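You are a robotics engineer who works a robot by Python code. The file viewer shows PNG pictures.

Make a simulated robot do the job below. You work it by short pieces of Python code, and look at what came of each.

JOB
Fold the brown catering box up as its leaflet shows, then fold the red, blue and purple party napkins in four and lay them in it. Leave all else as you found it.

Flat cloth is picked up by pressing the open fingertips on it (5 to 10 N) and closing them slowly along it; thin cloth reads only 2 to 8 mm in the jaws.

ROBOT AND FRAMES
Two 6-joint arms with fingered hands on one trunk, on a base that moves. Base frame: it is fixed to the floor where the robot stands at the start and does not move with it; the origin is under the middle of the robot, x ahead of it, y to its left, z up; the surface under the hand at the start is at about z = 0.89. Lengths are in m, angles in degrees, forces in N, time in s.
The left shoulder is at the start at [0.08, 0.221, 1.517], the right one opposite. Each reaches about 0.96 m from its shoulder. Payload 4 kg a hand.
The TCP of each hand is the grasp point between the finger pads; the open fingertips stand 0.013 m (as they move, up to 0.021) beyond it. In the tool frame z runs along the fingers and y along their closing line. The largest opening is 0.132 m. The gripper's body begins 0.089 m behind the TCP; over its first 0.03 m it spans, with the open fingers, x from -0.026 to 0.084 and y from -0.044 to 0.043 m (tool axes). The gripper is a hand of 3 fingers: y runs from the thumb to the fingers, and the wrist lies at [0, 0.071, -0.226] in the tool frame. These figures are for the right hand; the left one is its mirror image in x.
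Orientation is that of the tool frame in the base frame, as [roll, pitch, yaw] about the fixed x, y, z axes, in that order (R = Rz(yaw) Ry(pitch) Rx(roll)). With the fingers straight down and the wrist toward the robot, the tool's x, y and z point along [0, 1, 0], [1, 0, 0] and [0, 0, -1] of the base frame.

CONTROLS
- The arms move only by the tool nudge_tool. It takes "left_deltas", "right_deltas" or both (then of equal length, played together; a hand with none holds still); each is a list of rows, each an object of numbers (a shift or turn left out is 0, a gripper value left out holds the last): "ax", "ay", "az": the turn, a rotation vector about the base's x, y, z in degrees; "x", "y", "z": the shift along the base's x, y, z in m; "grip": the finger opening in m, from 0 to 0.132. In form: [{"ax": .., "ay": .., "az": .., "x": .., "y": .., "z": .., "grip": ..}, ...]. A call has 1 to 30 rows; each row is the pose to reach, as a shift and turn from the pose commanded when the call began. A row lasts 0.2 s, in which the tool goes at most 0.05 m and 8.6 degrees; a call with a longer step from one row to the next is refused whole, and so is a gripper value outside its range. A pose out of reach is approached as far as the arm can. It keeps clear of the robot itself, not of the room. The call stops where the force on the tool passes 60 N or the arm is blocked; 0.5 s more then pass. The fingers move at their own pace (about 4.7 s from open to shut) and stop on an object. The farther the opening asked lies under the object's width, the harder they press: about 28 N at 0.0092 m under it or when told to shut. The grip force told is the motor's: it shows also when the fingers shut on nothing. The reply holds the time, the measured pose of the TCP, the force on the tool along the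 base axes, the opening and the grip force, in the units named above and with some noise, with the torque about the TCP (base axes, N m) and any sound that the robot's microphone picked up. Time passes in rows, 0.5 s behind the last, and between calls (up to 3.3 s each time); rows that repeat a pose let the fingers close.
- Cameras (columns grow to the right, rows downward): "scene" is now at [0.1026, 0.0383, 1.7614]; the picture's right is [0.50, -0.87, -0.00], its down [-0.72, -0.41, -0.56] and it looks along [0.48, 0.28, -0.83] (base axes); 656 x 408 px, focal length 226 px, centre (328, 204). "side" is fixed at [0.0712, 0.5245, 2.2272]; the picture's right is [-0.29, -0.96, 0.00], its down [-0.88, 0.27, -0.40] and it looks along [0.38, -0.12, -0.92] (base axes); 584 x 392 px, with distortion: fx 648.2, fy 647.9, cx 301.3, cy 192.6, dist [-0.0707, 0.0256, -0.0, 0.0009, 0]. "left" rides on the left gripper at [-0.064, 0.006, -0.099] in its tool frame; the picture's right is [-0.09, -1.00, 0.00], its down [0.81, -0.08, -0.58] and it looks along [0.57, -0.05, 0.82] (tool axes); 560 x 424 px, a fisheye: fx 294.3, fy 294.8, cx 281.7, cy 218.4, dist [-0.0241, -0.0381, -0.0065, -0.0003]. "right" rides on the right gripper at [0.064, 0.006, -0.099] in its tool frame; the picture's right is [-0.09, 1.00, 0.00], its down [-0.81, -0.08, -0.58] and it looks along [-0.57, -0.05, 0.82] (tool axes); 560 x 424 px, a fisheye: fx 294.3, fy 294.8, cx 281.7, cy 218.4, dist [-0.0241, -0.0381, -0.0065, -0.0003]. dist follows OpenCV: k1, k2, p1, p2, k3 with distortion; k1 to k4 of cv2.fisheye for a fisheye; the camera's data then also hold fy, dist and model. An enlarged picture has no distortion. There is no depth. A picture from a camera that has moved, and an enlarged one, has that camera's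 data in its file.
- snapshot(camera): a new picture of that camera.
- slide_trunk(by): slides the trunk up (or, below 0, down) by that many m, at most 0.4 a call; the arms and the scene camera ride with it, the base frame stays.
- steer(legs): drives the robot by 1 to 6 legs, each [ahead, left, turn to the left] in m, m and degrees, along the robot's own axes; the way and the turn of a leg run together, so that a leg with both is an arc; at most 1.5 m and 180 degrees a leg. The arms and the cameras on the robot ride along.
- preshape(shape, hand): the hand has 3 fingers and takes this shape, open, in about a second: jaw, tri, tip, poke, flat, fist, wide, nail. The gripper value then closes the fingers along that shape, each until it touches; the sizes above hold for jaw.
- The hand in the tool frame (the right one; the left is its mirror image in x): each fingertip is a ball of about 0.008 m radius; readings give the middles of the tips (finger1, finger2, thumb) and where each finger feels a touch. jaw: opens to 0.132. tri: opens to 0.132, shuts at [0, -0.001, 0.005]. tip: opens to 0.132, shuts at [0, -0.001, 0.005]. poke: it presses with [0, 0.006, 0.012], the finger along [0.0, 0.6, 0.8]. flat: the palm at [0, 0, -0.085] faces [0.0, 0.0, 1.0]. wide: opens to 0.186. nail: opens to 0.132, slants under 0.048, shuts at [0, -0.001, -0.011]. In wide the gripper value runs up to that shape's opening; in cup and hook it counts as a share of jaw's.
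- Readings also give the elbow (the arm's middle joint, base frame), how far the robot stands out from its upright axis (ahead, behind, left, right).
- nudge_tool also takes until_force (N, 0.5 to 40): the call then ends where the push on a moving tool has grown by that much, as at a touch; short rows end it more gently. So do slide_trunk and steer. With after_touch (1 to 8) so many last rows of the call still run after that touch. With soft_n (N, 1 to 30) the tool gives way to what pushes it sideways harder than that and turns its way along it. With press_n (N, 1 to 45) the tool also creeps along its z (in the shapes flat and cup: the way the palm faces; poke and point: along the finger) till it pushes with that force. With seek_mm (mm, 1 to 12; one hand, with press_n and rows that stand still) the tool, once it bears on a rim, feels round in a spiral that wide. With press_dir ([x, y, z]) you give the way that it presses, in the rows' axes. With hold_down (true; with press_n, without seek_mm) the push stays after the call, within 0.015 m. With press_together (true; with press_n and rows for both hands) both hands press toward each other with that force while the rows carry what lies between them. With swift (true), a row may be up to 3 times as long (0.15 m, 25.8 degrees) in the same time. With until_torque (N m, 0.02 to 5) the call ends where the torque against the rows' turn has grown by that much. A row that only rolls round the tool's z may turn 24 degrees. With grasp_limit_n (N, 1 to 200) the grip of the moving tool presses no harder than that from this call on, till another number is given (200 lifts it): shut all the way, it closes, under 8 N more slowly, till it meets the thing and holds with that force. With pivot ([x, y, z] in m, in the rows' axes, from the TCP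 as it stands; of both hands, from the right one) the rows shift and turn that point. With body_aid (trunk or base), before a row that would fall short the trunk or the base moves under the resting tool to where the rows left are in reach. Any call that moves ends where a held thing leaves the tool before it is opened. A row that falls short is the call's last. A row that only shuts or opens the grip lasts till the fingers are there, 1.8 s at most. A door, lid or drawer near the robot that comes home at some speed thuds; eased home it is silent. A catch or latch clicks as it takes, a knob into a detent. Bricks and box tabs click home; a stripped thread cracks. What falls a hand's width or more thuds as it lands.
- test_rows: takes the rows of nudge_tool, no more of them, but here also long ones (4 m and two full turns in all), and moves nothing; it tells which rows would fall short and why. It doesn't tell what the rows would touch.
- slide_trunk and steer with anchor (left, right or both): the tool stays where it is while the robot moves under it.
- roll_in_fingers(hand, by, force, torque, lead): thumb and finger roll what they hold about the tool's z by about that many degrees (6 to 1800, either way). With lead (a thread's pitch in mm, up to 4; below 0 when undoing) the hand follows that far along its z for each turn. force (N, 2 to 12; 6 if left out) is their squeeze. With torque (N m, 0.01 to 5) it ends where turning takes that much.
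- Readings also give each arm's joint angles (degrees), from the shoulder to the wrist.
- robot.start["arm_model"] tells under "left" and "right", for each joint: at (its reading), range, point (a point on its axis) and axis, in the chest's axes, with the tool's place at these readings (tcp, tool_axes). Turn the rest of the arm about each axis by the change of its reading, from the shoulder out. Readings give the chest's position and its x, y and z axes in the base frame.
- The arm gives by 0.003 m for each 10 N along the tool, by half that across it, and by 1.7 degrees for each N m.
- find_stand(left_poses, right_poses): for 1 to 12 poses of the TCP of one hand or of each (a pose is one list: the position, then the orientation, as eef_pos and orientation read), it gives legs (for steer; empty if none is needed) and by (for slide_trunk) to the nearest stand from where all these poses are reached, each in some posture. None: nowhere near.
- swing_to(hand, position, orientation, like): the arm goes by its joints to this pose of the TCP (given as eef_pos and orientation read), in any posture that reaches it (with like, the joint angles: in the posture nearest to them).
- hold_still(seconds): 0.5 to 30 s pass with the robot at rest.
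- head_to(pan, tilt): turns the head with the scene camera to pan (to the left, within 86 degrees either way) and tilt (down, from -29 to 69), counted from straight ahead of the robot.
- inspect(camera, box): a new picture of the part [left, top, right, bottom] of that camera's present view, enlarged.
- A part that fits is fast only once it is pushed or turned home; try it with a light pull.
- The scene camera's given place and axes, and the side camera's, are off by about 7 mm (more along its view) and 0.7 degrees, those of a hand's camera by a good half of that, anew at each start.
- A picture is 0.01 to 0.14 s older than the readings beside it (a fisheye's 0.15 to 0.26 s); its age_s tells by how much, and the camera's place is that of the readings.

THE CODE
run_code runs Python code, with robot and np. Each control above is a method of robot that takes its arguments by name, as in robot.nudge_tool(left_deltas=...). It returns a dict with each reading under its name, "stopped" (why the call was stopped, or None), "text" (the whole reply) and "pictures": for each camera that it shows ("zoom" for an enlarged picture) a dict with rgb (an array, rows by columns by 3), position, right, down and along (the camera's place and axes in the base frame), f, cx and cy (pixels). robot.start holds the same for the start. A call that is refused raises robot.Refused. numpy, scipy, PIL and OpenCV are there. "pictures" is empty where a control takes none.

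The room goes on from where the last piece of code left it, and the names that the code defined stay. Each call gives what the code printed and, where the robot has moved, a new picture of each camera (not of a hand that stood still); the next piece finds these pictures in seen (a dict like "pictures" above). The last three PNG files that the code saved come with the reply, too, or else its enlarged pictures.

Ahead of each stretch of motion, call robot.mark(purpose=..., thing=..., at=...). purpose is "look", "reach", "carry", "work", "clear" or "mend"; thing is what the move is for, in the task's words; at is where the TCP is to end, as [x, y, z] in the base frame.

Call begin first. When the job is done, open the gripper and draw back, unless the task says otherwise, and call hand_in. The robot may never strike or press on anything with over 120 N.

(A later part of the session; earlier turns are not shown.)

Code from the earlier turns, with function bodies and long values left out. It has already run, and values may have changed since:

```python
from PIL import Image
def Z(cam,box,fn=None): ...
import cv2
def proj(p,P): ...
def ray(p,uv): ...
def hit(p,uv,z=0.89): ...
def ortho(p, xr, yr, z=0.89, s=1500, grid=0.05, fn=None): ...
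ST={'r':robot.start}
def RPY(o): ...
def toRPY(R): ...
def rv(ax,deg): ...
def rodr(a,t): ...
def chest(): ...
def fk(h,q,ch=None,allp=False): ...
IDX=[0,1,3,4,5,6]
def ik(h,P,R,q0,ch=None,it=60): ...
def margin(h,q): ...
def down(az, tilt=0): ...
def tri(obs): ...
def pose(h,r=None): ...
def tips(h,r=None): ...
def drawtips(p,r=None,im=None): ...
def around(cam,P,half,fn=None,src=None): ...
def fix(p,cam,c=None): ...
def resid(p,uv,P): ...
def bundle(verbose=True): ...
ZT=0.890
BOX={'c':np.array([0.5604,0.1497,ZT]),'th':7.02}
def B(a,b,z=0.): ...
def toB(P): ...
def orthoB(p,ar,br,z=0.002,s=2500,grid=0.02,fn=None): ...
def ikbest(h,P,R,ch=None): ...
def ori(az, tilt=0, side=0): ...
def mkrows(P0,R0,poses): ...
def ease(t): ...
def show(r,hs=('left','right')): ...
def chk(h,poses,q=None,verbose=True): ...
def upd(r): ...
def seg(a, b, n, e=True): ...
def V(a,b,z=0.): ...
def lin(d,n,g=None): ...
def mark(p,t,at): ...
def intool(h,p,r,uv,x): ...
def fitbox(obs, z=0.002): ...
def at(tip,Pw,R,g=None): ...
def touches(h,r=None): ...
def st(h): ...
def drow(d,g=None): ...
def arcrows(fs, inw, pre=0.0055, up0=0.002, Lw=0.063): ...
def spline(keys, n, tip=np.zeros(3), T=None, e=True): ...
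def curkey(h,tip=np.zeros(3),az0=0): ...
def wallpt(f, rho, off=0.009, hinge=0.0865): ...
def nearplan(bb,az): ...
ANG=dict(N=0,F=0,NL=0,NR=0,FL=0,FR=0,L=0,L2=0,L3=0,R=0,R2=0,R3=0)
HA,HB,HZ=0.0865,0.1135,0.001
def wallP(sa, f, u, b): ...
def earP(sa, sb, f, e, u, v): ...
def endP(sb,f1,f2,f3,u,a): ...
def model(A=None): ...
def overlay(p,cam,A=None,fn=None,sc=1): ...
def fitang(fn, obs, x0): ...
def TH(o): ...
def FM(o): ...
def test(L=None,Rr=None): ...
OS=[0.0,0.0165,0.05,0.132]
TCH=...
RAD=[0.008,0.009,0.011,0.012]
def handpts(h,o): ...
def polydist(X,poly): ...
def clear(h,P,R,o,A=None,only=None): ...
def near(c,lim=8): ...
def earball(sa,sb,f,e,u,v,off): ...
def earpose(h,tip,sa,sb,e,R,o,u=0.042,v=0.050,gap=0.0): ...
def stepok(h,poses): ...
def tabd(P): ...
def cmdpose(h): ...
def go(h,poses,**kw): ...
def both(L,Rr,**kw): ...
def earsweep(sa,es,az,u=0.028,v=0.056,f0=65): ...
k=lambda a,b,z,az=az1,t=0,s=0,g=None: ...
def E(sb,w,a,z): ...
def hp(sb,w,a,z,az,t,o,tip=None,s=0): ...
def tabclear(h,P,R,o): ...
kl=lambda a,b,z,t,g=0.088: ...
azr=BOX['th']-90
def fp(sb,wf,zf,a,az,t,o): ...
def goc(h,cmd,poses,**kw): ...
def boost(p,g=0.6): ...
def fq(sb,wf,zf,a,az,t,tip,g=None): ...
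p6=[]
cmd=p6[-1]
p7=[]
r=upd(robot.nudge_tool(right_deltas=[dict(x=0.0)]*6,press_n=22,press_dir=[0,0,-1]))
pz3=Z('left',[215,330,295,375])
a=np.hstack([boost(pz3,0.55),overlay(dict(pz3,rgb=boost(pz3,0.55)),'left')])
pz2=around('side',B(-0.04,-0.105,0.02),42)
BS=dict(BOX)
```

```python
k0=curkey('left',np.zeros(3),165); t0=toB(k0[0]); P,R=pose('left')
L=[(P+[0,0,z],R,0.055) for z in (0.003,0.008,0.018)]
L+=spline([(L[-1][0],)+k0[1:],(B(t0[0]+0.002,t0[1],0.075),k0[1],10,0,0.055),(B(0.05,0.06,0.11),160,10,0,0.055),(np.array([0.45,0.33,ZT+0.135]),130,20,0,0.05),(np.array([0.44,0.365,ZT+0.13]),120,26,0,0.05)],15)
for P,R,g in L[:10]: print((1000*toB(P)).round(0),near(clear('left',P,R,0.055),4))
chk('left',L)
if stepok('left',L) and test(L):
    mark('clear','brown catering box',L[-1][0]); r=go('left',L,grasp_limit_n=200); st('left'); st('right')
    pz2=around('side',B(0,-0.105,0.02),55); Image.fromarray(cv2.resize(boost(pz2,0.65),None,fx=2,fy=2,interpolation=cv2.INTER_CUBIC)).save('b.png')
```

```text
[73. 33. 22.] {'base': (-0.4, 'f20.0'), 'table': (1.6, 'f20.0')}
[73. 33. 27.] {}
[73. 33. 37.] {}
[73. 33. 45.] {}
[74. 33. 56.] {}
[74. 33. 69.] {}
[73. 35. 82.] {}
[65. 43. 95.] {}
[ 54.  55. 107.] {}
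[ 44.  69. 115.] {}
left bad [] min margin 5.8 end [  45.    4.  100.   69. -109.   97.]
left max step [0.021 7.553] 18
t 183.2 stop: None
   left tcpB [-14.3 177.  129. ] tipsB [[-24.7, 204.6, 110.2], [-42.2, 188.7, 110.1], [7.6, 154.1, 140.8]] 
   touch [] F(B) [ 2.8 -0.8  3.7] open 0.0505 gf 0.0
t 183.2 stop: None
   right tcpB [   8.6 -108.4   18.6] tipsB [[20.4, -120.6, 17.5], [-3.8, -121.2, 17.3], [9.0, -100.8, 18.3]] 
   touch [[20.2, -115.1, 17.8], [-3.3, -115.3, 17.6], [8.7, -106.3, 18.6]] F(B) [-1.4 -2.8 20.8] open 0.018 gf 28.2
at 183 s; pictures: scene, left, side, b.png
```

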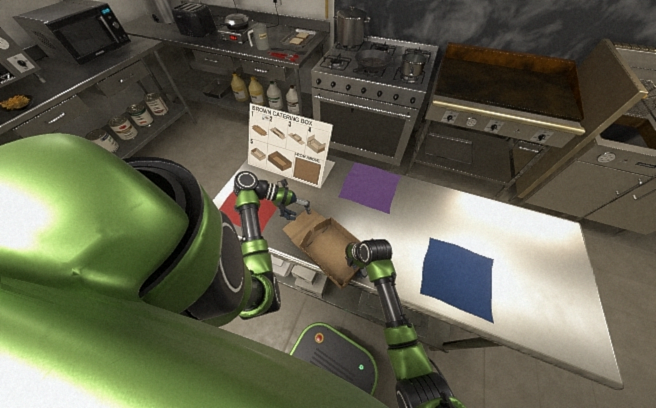

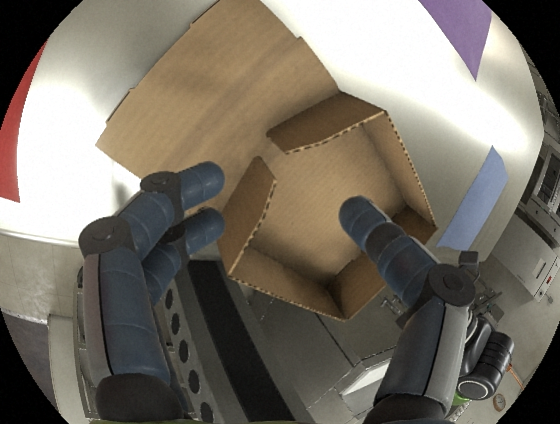

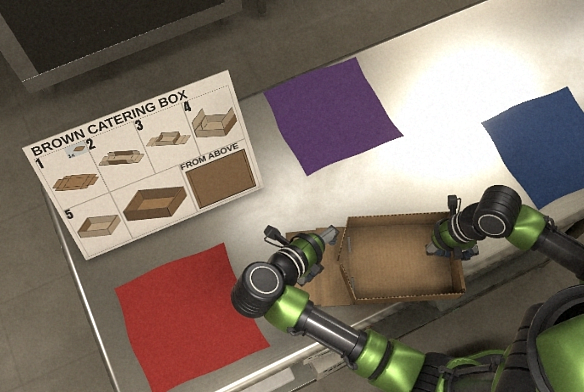

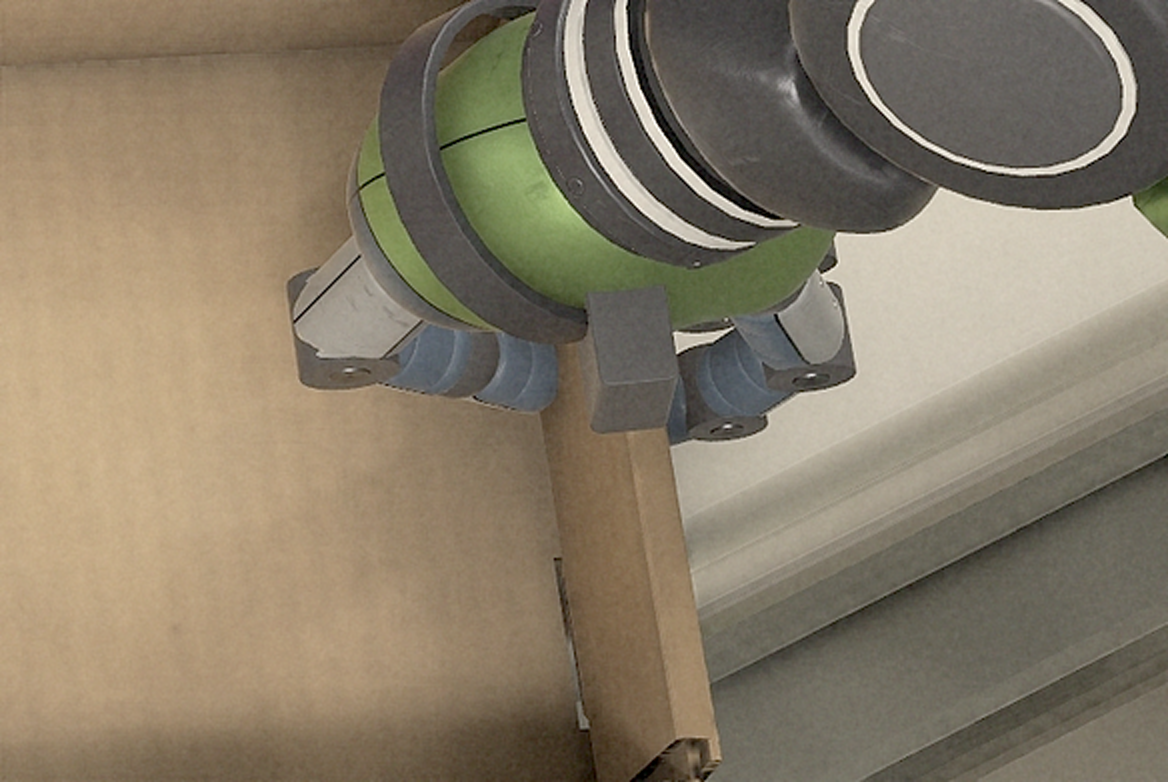

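```python
P,R=pose('right')
rows=mkrows(P,R,[(P,R@rv([1,0,0],-t),None) for t in (0,3,6,9,12,13,13,13)])
mark('work','brown catering box',P-[0,0,0.003])
r=upd(robot.nudge_tool(right_deltas=rows,press_n=36,press_dir=[0,0,-1])); st('right'); print([k for k in r if k not in robot.start]); print(r['right_moment'])
pz2=around('side',B(0,-0.105,0.02),55); Image.fromarray(cv2.resize(boost(pz2,0.65),None,fx=2,fy=2,interpolation=cv2.INTER_CUBIC)).save('b.png')
pz3=around('left',B(-0.04,-0.105,0.02),45); Image.fromarray(boost(pz3,0.55)).save('a.png')
```

```text
t 185.3 stop: None
   right tcpB [   8.9 -103.6   10.9] tipsB [[21.0, -119.0, 13.0], [-3.4, -121.0, 12.1], [8.5, -100.2, 16.2]] 
   touch [[21.3, -116.4, 12.0], [-3.6, -116.2, 12.5], [8.7, -106.8, 14.2]] F(B) [-2.5  1.9 32. ] open 0.0186 gf 27.9
['left_mean force', 'right_mean force', 'right_touch', "right joints allow a turn about the tool's z of"]
[-0.19, 0.08, -0.03]
at 185 s; pictures: scene, right, side, b.png, a.png
```

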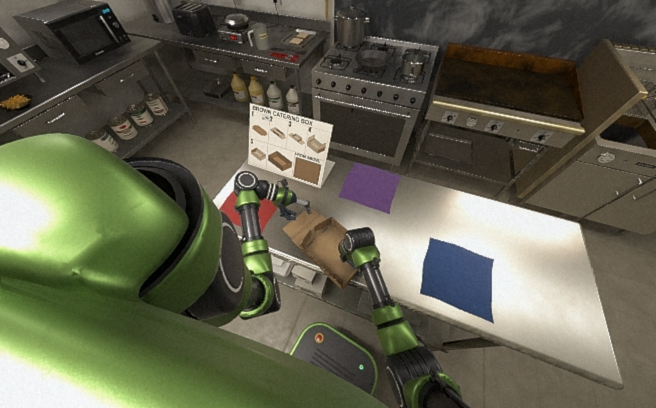

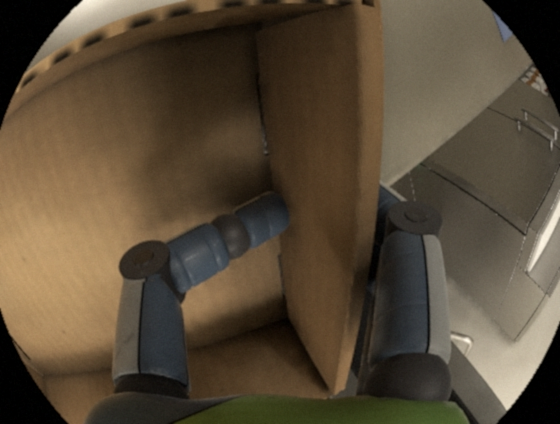

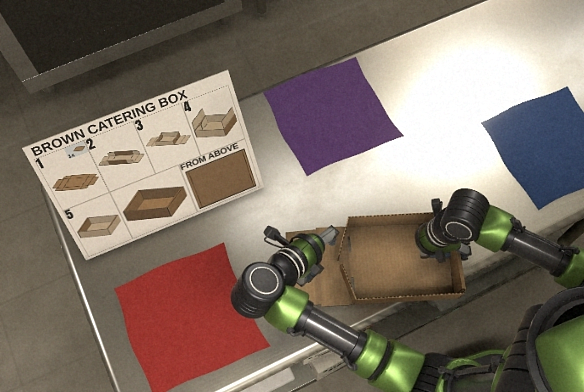

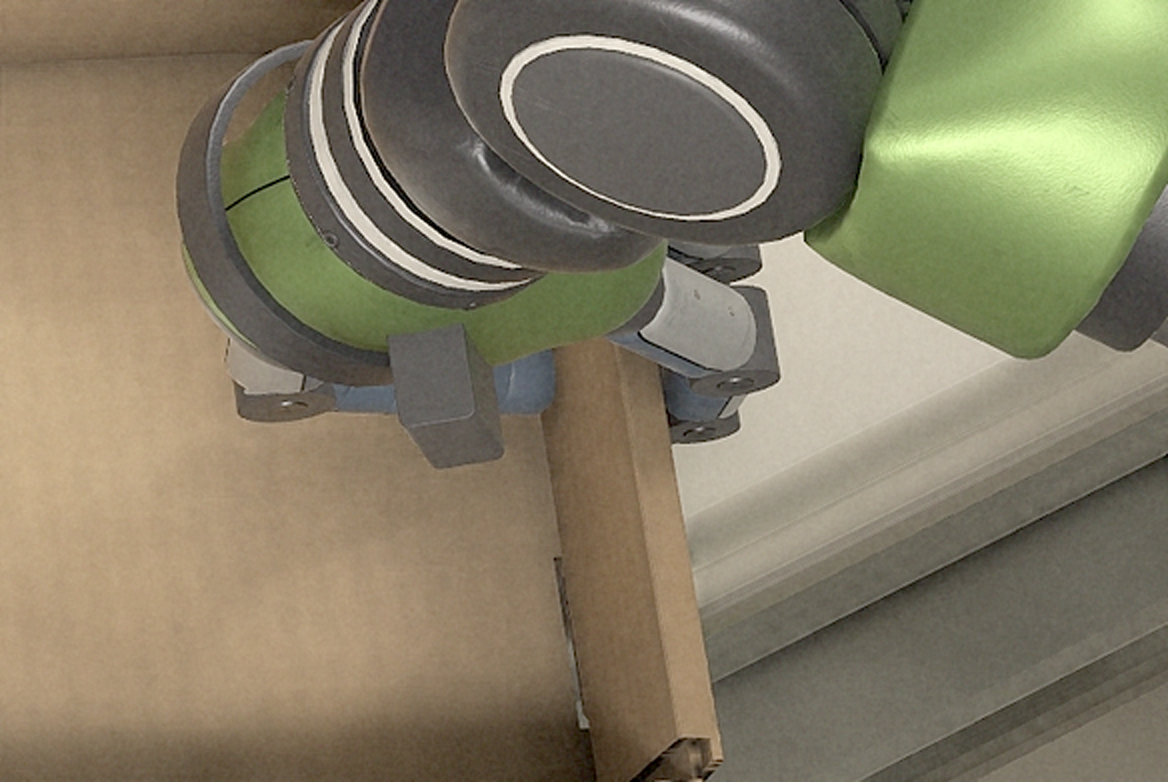

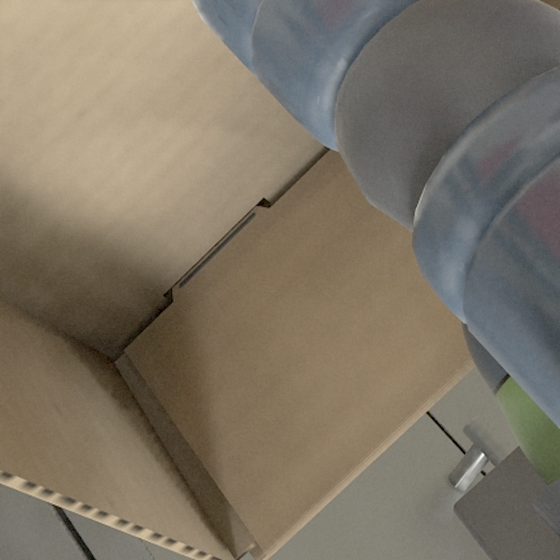

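```python
P,R=pose('right'); C=B(0.009,-0.111,0.0135); cl=R.T@(C-P); print(cl,curkey('right',az0=-100)[1:])
ps_=[]
for i,t in enumerate((3,8,14,20,25,28)):
    R1=R@rv([1,0,0],t); ps_.append((C-R1@cl+np.array([0,0,0.004*min(1,(i+1)/2)]),R1,None))
mark('mend','brown catering box',ps_[-1][0])
r=upd(robot.nudge_tool(right_deltas=mkrows(P,R,ps_),press_n=18,press_dir=[0,0,-1],hold_down=True)); st('right'); print(curkey('right',az0=-100)[1:],r['right_moment'])
ps=around('side',B(0,-0.02,0.02),110,'a.png'); pc=around('scene',B(0,-0.08,0.03),42,'b.png')
```

```text
[0.0002 0.0078 0.0004] (np.float64(-104.00302551956503), np.float64(-22.09911412750568), np.float64(0.5396464724649168), None)
t 187.3 stop: None
   right tcpB [   9.2 -108.2   15.9] tipsB [[20.7, -122.7, 10.2], [-3.0, -124.2, 8.9], [9.4, -106.4, 18.8]] 
   touch [[20.2, -118.3, 11.2], [-3.4, -117.6, 9.8], [8.6, -110.8, 17.9]] F(B) [-1.4 -2.4 20.7] open 0.0171 gf 28.2
(np.float64(-103.57005615870644), np.float64(5.699921607025909), np.float64(0.30149067222302683), None) [-0.18, 0.12, 0.03]
at 187 s; pictures: scene, right, side, a.png, b.png
```

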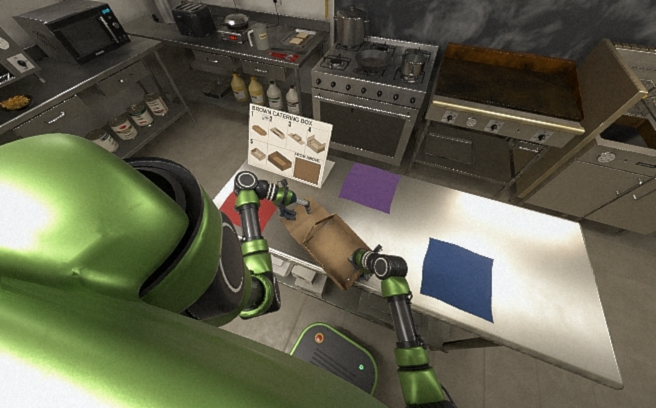

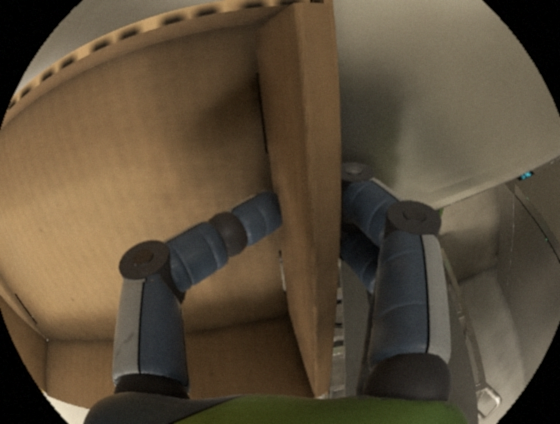

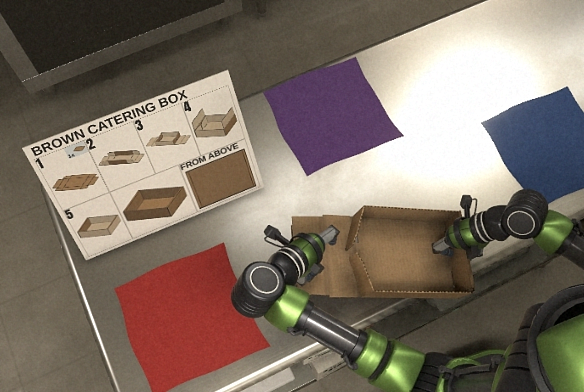

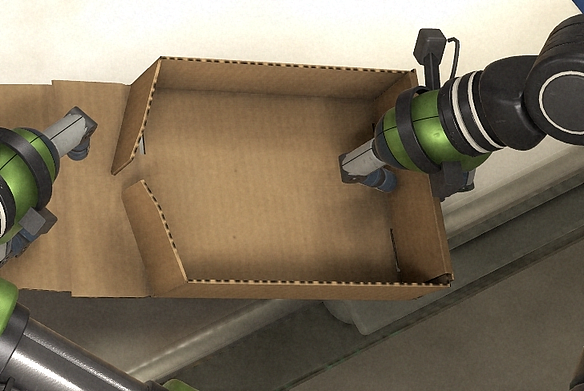

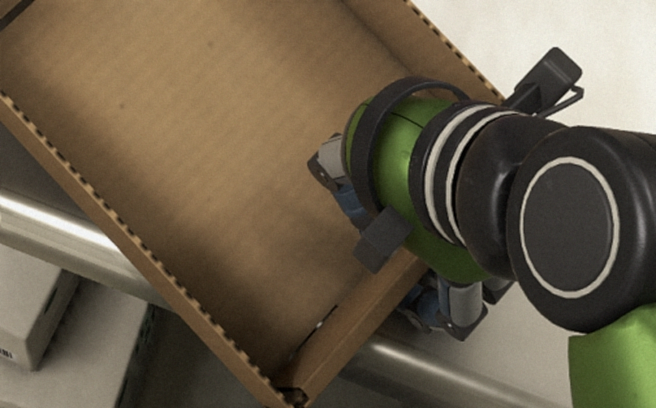

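```python
import inspect as _i
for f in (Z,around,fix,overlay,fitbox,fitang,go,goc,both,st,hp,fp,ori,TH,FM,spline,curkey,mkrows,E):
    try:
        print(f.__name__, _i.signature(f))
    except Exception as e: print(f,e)
print(BOX, ANG)
st('right'); st('left')
from PIL import Image
r=robot.snapshot(camera='side'); Image.fromarray(r['pictures']['side']['rgb']).save('side.png')
ps=around('side',B(0,0,30),0.27,'s1.png')
pc=around('scene',B(0,0,30),0.27,'s2.png')
```

```text
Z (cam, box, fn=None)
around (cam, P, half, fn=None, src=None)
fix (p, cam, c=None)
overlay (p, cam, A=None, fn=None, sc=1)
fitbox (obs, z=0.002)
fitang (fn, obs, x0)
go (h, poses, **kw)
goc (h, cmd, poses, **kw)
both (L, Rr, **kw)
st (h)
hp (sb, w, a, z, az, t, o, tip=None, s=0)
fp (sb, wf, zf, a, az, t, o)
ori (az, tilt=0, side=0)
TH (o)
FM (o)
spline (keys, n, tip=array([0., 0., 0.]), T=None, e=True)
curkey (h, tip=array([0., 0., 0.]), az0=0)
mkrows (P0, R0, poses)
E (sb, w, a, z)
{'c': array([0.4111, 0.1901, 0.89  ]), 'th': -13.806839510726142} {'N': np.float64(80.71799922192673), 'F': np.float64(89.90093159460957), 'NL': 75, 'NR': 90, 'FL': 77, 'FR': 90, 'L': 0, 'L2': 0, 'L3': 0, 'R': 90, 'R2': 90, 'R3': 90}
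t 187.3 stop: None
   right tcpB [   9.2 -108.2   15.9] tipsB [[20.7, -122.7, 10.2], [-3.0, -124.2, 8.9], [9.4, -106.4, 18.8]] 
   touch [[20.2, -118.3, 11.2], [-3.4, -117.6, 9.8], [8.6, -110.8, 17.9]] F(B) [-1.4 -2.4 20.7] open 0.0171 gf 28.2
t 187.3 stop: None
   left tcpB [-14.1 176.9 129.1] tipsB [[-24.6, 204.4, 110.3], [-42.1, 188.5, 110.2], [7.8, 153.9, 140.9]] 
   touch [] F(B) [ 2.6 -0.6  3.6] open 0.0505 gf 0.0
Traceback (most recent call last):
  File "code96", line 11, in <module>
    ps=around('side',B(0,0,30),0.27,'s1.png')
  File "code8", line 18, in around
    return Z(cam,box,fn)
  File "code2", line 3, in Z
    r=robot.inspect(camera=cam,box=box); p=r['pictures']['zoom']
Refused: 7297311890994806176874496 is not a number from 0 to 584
at 187 s; pictures: side.png
```

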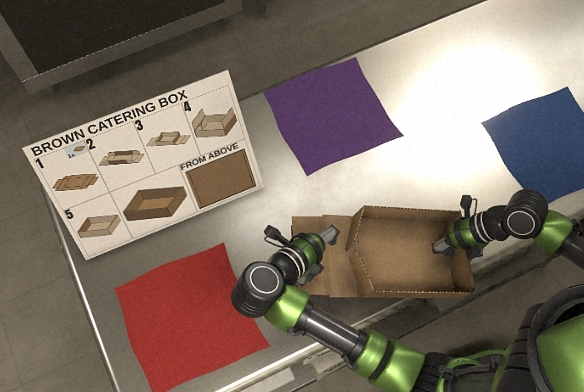

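```python
print(B(0,0,0.03), B(0.1,0,0), E(-1,0.01,0,0.02), toB(B(0.01,0.02,0.03)))
ps=Z('side',[270,170,500,324],'s1.png')
r=robot.snapshot(camera='scene'); Image.fromarray(r['pictures']['scene']['rgb']).save('scene.png')
r=robot.snapshot(camera='left'); Image.fromarray(r['pictures']['left']['rgb']).save('left.png'); pl=r['pictures']['left']
print(ps['rgb'].shape)
```

```text
[0.4111 0.1901 0.92  ] [0.5082 0.1662 0.89  ] [0.3864 0.0896 0.91  ] [0.01 0.02 0.03]
(391, 584, 3)
at 187 s; pictures: s1.png, scene.png, left.png
```

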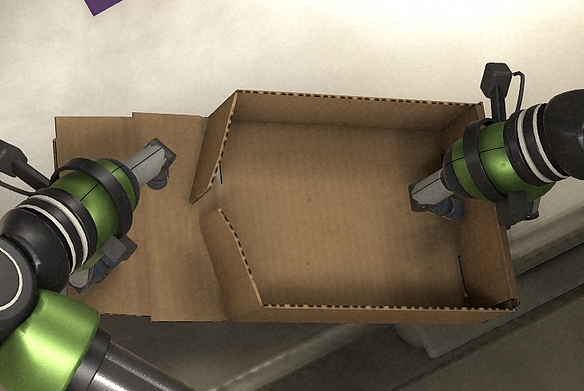

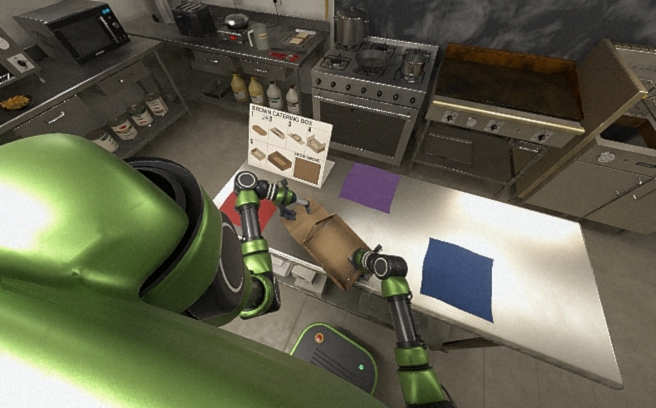

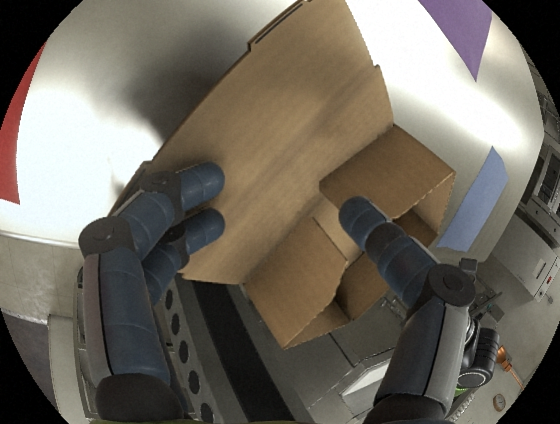

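```python
ps=Z('side',[280,190,490,310],None)
pc=Z('scene',[265,180,395,300],None)
def sv(p,fn,sc=2,g=1.0):
    im=Image.fromarray(p['rgb']); im=im.resize((im.width*sc,im.height*sc),Image.BICUBIC); im.save(fn)
sv(ps,'s1.png'); sv(pc,'s2.png')
```

```text
at 187 s; pictures: s1.png, s2.png
```

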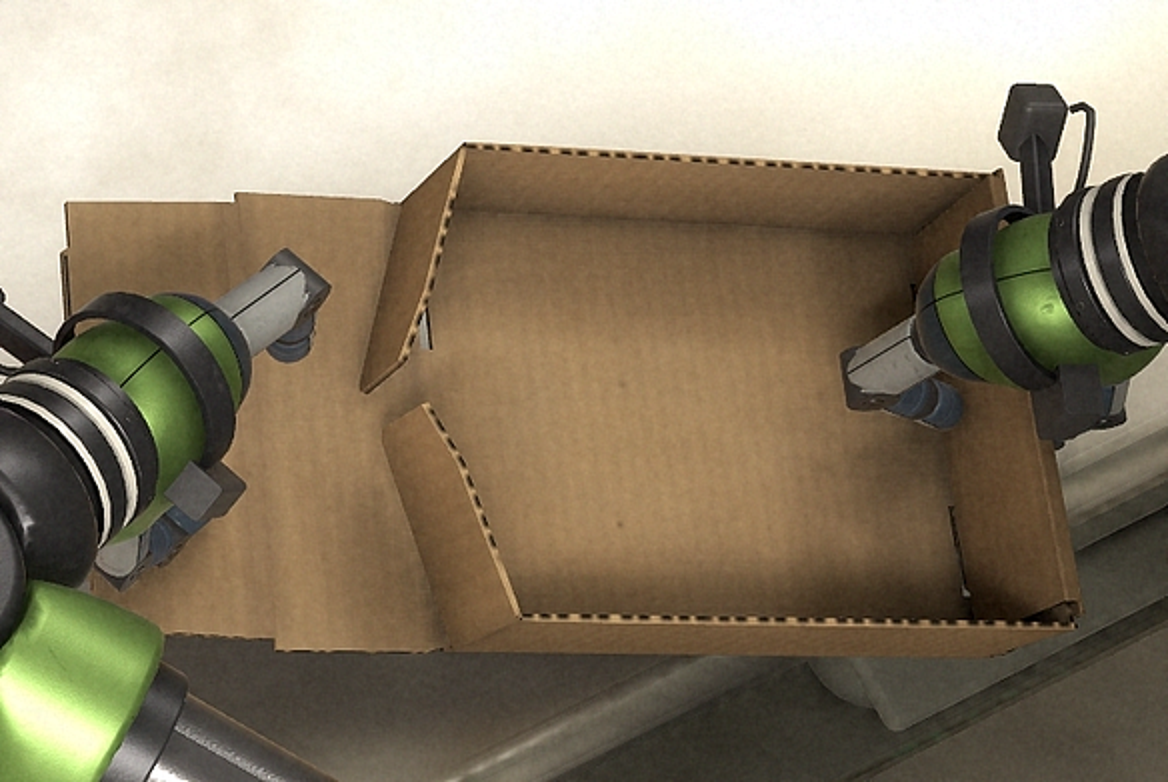

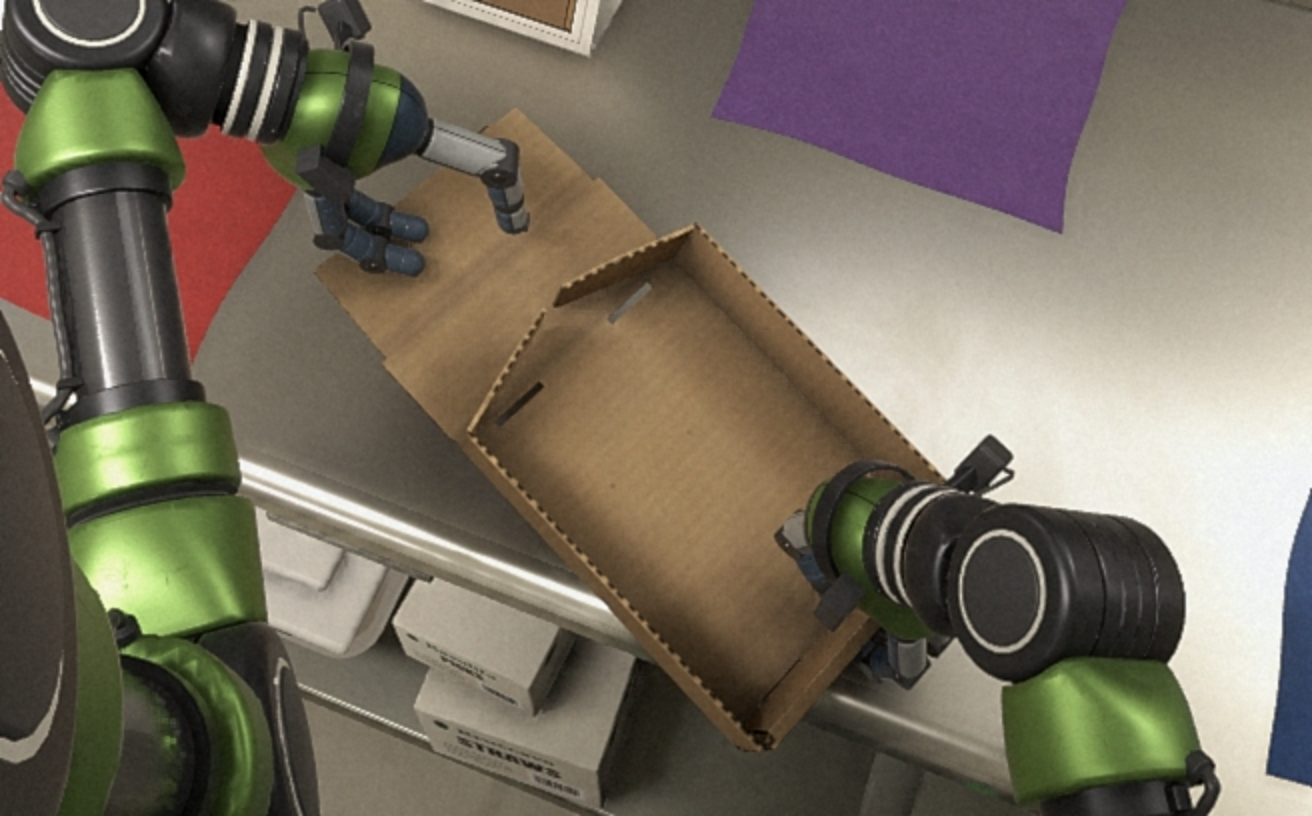

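```python
fs=fix(ps,'side'); fc=fix(pc,'scene')
def u2(u,sc=2): return (np.array(u,float)+0.5)/sc-0.5
pts={'FLtop':((466,144),(695,226)),'NLtop':((522,617),(470,432)),'flapF':((66,203),(516,108)),'stepF':((236,193),(600,178)),'stepN':((276,650),(385,361)),'NRtop':((1075,625),(757,742))}
W={}
for k,(a,b) in pts.items():
    W[k]=tri([(fs,u2(a)),(fc,u2(b))]); print(k,W[k].round(4),(toB(W[k])*1000).round(1))
print({k:v for k,v in ST['r'].items() if k not in('pictures','text')})
```

```text
FLtop [0.5121 0.2503 1.0174] [ 83.7  82.6 127.4]
NLtop [0.34   0.2904 1.0166] [-93.   80.4 126.6]
flapF [0.5421 0.3946 0.9964] [ 78.3 229.9 106.4]
stepF [0.535 0.33  0.976] [ 86.9 165.5  86. ]
stepN [0.3643 0.3705 0.9765] [-88.5 164.   86.5]
NRtop [0.2903 0.0896 0.9632] [ -93.3 -126.4   73.2]
{'stopped': None, 'clock': 187.3, 'left_eef_pos': [0.4396, 0.3652, 1.0191], 'left_orientation': [-154.0, -0.1, -150.0], 'left_ft_force': [2.4, -1.2, 3.6], 'left_moment': [0.32, 0.49, -0.16], 'left_opening': 0.0505, 'left_grasp_force': 0.0, 'left_shape': 'jaw', 'left_fingertips': [[-0.0116, 0.0326, 0.005], [0.0121, 0.0332, 0.0049], [0.0001, -0.0337, 0.0033]], 'left_joint angles': [45.6, 3.0, 0.0, 101.1, 69.2, -109.8, 97.2], 'left_elbow': [0.12, 0.262, 1.1441], 'right_eef_pos': [0.3942, 0.0828, 0.9059], 'right_orientation': [-174.3, -0.3, -13.6], 'right_ft_force': [-1.9, -2.0, 20.7], 'right_still pressing with': 18, 'right_moment': [-0.18, 0.12, 0.03], 'right_opening': 0.0171, 'right_grasp_force': 28.2, 'right_shape': 'jaw', 'right_fingertips': [[0.0114, 0.015, 0.0043], [-0.0123, 0.0166, 0.0053], [0.0003, -0.0021, -0.0027]], 'right_touch': [[0.011, 0.0106, 0.0037], [-0.0126, 0.0099, 0.0051], [-0.0006, 0.0024, -0.0023]], 'right_joint angles': [-36.2, -3.1, 0.0, 96.7, 32.1, -59.6, 131.8], 'right_elbow':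 [0.094, -0.211, 1.14], "right joints allow a turn about the tool's z of": [30.0, -90.0], 'trunk travel left (down, up)': [-0.769, 0.071], 'robot x, y, heading': [0.0033, 0.0012, 0.2], 'stands out': [0.49, 0.29, 0.57, 0.32], 'chest position': [0.0, 0.0006, 1.5168], 'chest axes': [[1.0, 0.0, 0.0001], [0.0, 1.0, -0.0004], [-0.0001, 0.0004, 1.0]], 'head pan, tilt': [30.0, 55.7]}
at 187 s; pictures: none, as the robot has not moved
```

```python
p1=Z('side',[435,255,490,292],None); Image.fromarray(cv2.resize(boost(p1,0.6),None,fx=2,fy=2,interpolation=cv2.INTER_CUBIC)).save('s1.png')
p2=Z('scene',[330,235,370,260],None); Image.fromarray(cv2.resize(boost(p2,0.6),None,fx=1.6,fy=1.6,interpolation=cv2.INTER_CUBIC)).save('s2.png')
r=robot.snapshot(camera='right'); pr=r['pictures']['right']; Image.fromarray(cv2.resize(boost(pr,0.7),None,fx=2,fy=2,interpolation=cv2.INTER_CUBIC)).save('s3.png')
```

```text
at 187 s; pictures: s1.png, s2.png, s3.png
```

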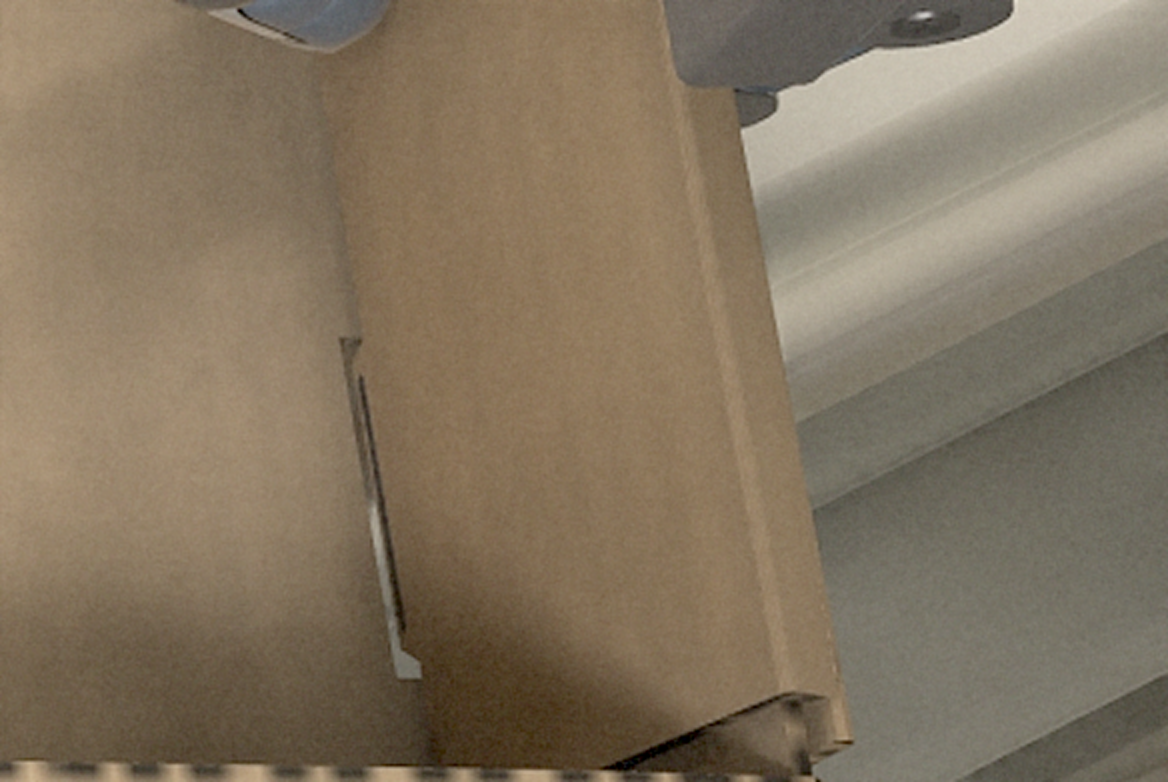

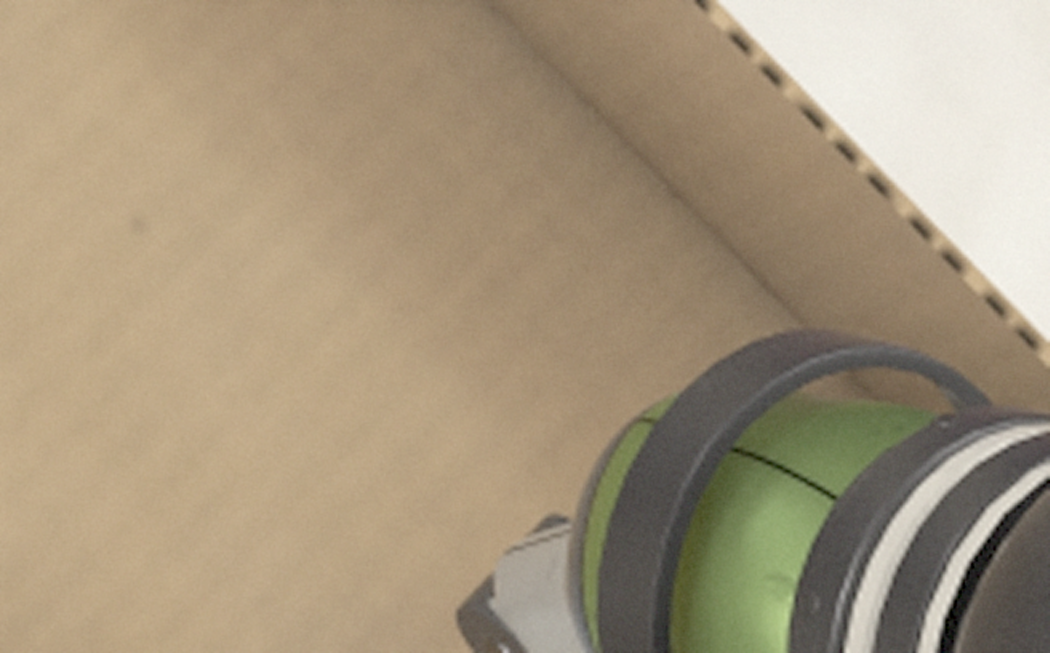

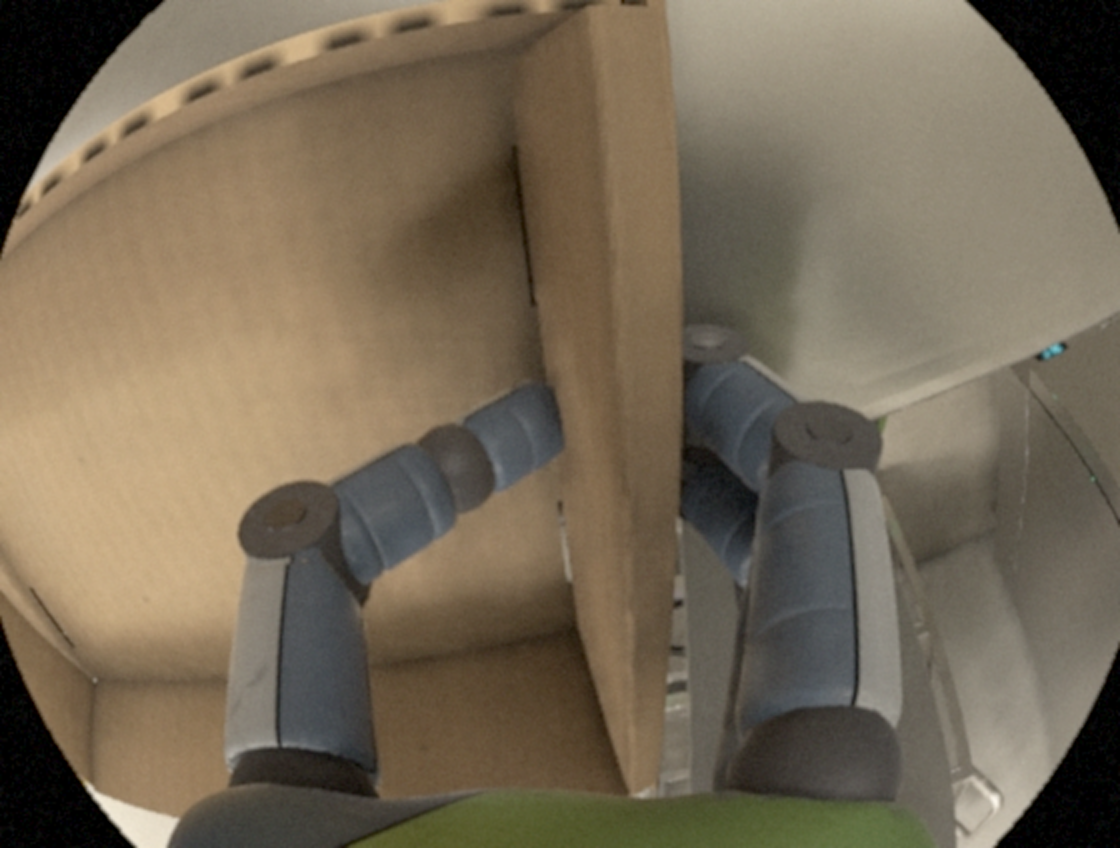

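```python
print(OS); print((TCH*1000).round(0).tolist()); print(RAD)
PR0,RR0=pose('right'); Rb0=rv([0,0,1],BOX['th'])@rv([1,0,0],17.3); Pc0=B(0,-HB,0)
def rcarry(Pc,th,pit):
    Rb=rv([0,0,1],th)@rv([1,0,0],pit); M=Rb@Rb0.T
    return (Pc+M@(PR0-Pc0),M@RR0,None)
TH1=20.; C1=np.array([0.53,0.125,ZT]); Pc1=C1+rv([0,0,1],TH1)@np.array([0,-HB,0])
print(Pc0,Pc1)
def bodypts(h,P,R,o):
    pts,rad,lab=handpts(h,o); sg=1 if h=='right' else -1
    ex=[([0,0.012,-0.15],0.043,'ball'),([0,0.035,-0.18],0.043,'ball2'),([0,0.071,-0.226],0.045,'wrist'),([0.055*sg,0.012,-0.135],0.015,'brk')]
    pts=np.r_[pts,[e[0] for e in ex]]; rad=np.r_[rad,[e[1] for e in ex]]; lab=lab+[e[2] for e in ex]
    return pts@R.T+P,rad,lab
def hh(L,Rr,ol,orr):
    a,ra,la=bodypts('left',L[0],L[1],ol); b,rb,lb=bodypts('right',Rr[0],Rr[1],orr)
    d=np.linalg.norm(a[:,None]-b[None],axis=2)-ra[:,None]-rb[None]; i,j=np.unravel_index(d.argmin(),d.shape)
    return round(d[i,j]*1000,1),la[i],lb[j]
OLD=dict(BOX); BOX['c']=C1; BOX['th']=TH1
Rend=rcarry(Pc1,TH1,0); print('right end',ikbest('right',Rend[0],Rend[1]))
for daz in (90,110,125,140):
  for a in (-0.045,-0.055):
    L=hp(-1,0.0055,a,0.075,TH1+daz,0,0.125); q,e=ikbest('left',L[0],L[1])
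    print(daz,a,hh(L,Rend,0.125,0.017),q[IDX].round(0),round(e,4),L[0].round(3))
BOX.update(OLD)
```

```text
[0.0, 0.0165, 0.05, 0.132]
[[[-9.0, 4.0], [-22.0, -12.0], [-39.0, -42.0], [-32.0, -90.0]], [[-17.0, 4.0], [-28.0, -13.0], [-43.0, -44.0], [-32.0, -90.0]], [[-34.0, 4.0], [-40.0, -14.0], [-52.0, -47.0], [-32.0, -90.0]], [[-75.0, 4.0], [-70.0, -13.0], [-56.0, -49.0], [-32.0, -90.0]]]
[0.008, 0.009, 0.011, 0.012]
[0.384  0.0798 0.89  ] [0.5688 0.0183 0.89  ]
right end (array([-24.3103,  29.7372,   0.    ,  54.2403,  28.6634, -82.7896,  90.6431]), np.float64(6.612955201520593e-07))
90 -0.045 (np.float64(-2.6), 'palm', 'ball') [-11.   5. 100.  34. -82. 123.] 0.0 [0.5   0.075 0.969]
90 -0.055 (np.float64(-1.0), 'cam', 'ball') [-12.   3. 101.  33. -82. 124.] 0.0 [0.491 0.072 0.969]
110 -0.045 (np.float64(10.2), 'th2.6', 'ball') [-16.  -1. 106.  22. -72. 146.] 0.0 [0.479 0.063 0.969]
110 -0.055 (np.float64(20.0), 'th2.6', 'ball') [-17.  -2. 107.  22. -71. 146.] 0.0 [0.469 0.059 0.969]
125 -0.045 (np.float64(16.0), 'th2.4', 'ball') [-22.  -3. 108.   9. -66. 166.] 0.0 [0.466 0.049 0.969]
125 -0.055 (np.float64(25.7), 'th2.4', 'ball') [-23.  -4. 109.   9. -66. 167.] 0.0 [0.457 0.046 0.969]
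140 -0.045 (np.float64(20.6), 'th2.2', 'ball') [ -27.   -3.  108.   -5.  -66. -172.] 0.0003 [0.458 0.033 0.969]
140 -0.055 (np.float64(29.9), 'th2.2', 'ball') [ -29.   -4.  110.   -6.  -66. -171.] 0.0 [0.448 0.029 0.969]
at 187 s; pictures: none, as the robot has not moved
```

```python
N=16
th0=BOX['th']
Rp=[];BX=[]
for i in range(1,N+1):
    t=i/N; s=ease(np.clip((t-0.08)/0.82,0,1))
    lift=0.02*np.interp(t,[0,0.06,0.2,0.75,0.92,1],[0,0.25,1,1,0.25,0.0])
    pit=np.interp(t,[0,0.2,0.75,1],[17.3,11,5,0])
    Pc=Pc0+(Pc1-Pc0)*s+np.array([0,0,lift]); th=th0+(TH1-th0)*s
    Rp.append(rcarry(Pc,th,pit)); BX.append((Pc,th,pit))
OLD=dict(BOX); BOX['c']=C1; BOX['th']=TH1
Lh=hp(-1,0.0055,-0.05,0.105,TH1+110,0,0.11)
BOX.update(OLD)
k0=curkey('left',az0=120)
keys=[k0,(k0[0]+np.array([0.003,-0.02,0.035]),121,23,0,0.11),(np.array([0.465,0.22,1.06]),126,10,0,0.11),(Lh[0]+np.array([-0.005,0.03,0.018]),130,1,0,0.11),(Lh[0],130,0,0,0.11)]
Lp=spline(keys,N,T=[0,0.12,0.5,0.85,1])
stepok('left',Lp); stepok('right',Rp); chk('left',Lp); chk('right',Rp); print(test(Lp,Rp))
for i,(L,Rr,(Pc,th,pit)) in enumerate(zip(Lp,Rp,BX)):
    o=min(0.11,0.05+0.0056*(i+1))
    Rb=rv([0,0,1],th)@rv([1,0,0],pit); pts,rad,lab=handpts('left',o); X=((pts@L[1].T+L[0])-Pc)@Rb+np.array([0,-HB,0])
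    d=min((polydist(X,poly)-rad).min() for poly in model())
    print(i,round(d*1000),hh(L,Rr,o,0.017))
```

```text
left max step [0.035 3.064] 16
right max step [0.019 3.408] 16
left bad [] min margin 5.6 end [-17.   0. 109.  21. -76. 148.]
right bad [] min margin 29.2 end [-24.  30.  54.  29. -83.  91.]
True
0 18 (np.float64(210.5), 'th0.0', 'palm')
1 38 (np.float64(198.7), 'th0.0', 'palm')
2 51 (np.float64(183.3), 'th0.0', 'palm')
3 50 (np.float64(165.6), 'th0.0', 'palm')
4 38 (np.float64(143.8), 'th0.0', 'palm')
5 28 (np.float64(118.0), 'th0.0', 'palm')
6 24 (np.float64(90.0), 'th0.0', 'palm')
7 32 (np.float64(61.9), 'th0.0', 'palm')
8 38 (np.float64(31.6), 'th0.0', 'palm')
9 45 (np.float64(-0.5), 'th0.0', 'palm')
10 33 (np.float64(-16.8), 'th0.2', 'palm')
11 23 (np.float64(-8.7), 'th1.8', 'ball')
12 23 (np.float64(-3.0), 'th2.0', 'ball')
13 26 (np.float64(4.2), 'th2.0', 'ball')
14 30 (np.float64(7.5), 'th2.0', 'ball')
15 30 (np.float64(9.4), 'th2.0', 'ball')
at 187 s; pictures: scene, side
```

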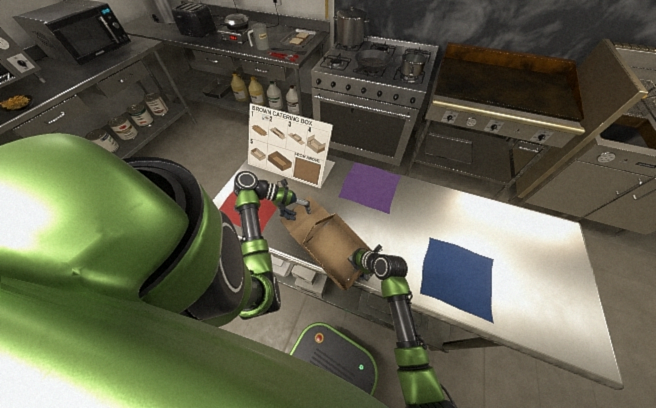

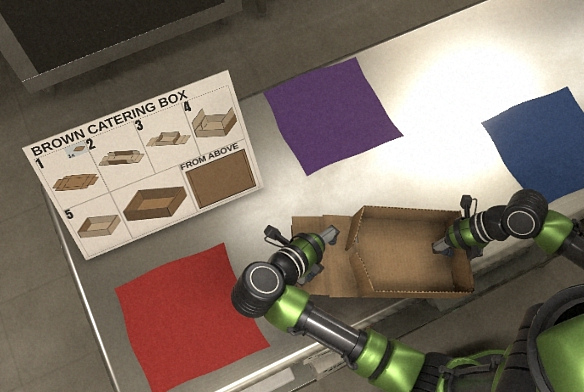

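```python
OLD=dict(BOX); BOX['c']=C1; BOX['th']=TH1
Lh=hp(-1,0.055,-0.056,0.105,TH1+108,0,0.11)
BOX.update(OLD)
keys=[k0,(k0[0]+np.array([0.0,-0.012,0.035]),121,23,0,0.11),(np.array([0.447,0.27,1.06]),124,12,0,0.11),(Lh[0]+np.array([-0.002,0.035,0.022]),127,2,0,0.11),(Lh[0],128,0,0,0.11)]
Lp=spline(keys,N,T=[0,0.12,0.5,0.85,1])
ok=stepok('left',Lp) and stepok('right',Rp); chk('left',Lp); ok=ok and test(Lp,Rp)
ds=[];hs=[]
for i,(L,Rr,(Pc,th,pit)) in enumerate(zip(Lp,Rp,BX)):
    o=min(0.11,0.05+0.0056*(i+1))
    Rb=rv([0,0,1],th)@rv([1,0,0],pit); pts,rad,lab=handpts('left',o); X=((pts@L[1].T+L[0])-Pc)@Rb+np.array([0,-HB,0])
    ds.append(round(min((polydist(X,poly)-rad).min() for poly in model())*1000)); hs.append(float(hh(L,Rr,o,0.017)[0]))
print(ds,hs,ok)
if ok and min(ds)>12 and min(hs)>15:
    mark('mend','brown catering box',Rp[-1][0])
    r=both(Lp,Rp)
    BOX['c']=C1.copy(); BOX['th']=TH1
    st('right'); st('left')
    ps=around('side',B(0,0.04,0.03),125,None,src=r['pictures']['side']); overlay(ps,'side',fn='s1.png',sc=2)
    pc=around('scene',B(0,0.04,0.03),65,None,src=r['pictures']['scene']); overlay(pc,'scene',fn='s2.png',sc=2)
```

```text
left max step [0.034 2.644] 16
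right max step [0.019 3.408] 16
left bad [] min margin 5.2 end [-11.  -4. 114.  26. -79. 141.]
[18, 38, 51, 54, 55, 54, 48, 43, 36, 27, 21, 21, 22, 26, 29, 33] [212.2, 202.8, 191.1, 179.0, 164.9, 148.1, 129.4, 109.6, 85.0, 56.2, 32.9, 23.9, 23.5, 26.6, 25.7, 22.1] True
t 191.1 stop: None
   right tcpB [   9.1 -104.2   15.2] tipsB [[20.7, -120.2, 13.8], [-3.1, -119.2, 12.9], [8.4, -99.7, 17.5]] 
   touch [[21.3, -114.1, 13.5], [-2.0, -114.2, 13.1], [9.2, -105.5, 18.1]] F(B) [-2.4  0.1  5.5] open 0.0159 gf 28.2
t 191.1 stop: None
   left tcpB [-75.6   2.1 108.3] tipsB [[-83.5, 65.3, 103.4], [-106.4, 57.8, 103.7], [-56.0, -58.5, 104.2]] 
   touch [] F(B) [ 0.3 -1.1  2.2] open 0.1102 gf 0.0
Traceback (most recent call last):
  File "code104", line 19, in <module>
    ps=around('side',B(0,0.04,0.03),125,None,src=r['pictures']['side']); overlay(ps,'side',fn='s1.png',sc=2)
                                                 ~~~~~~~~~~~~~^^^^^^^^
KeyError: 'side'
at 191 s; pictures: scene, right, left, side
```

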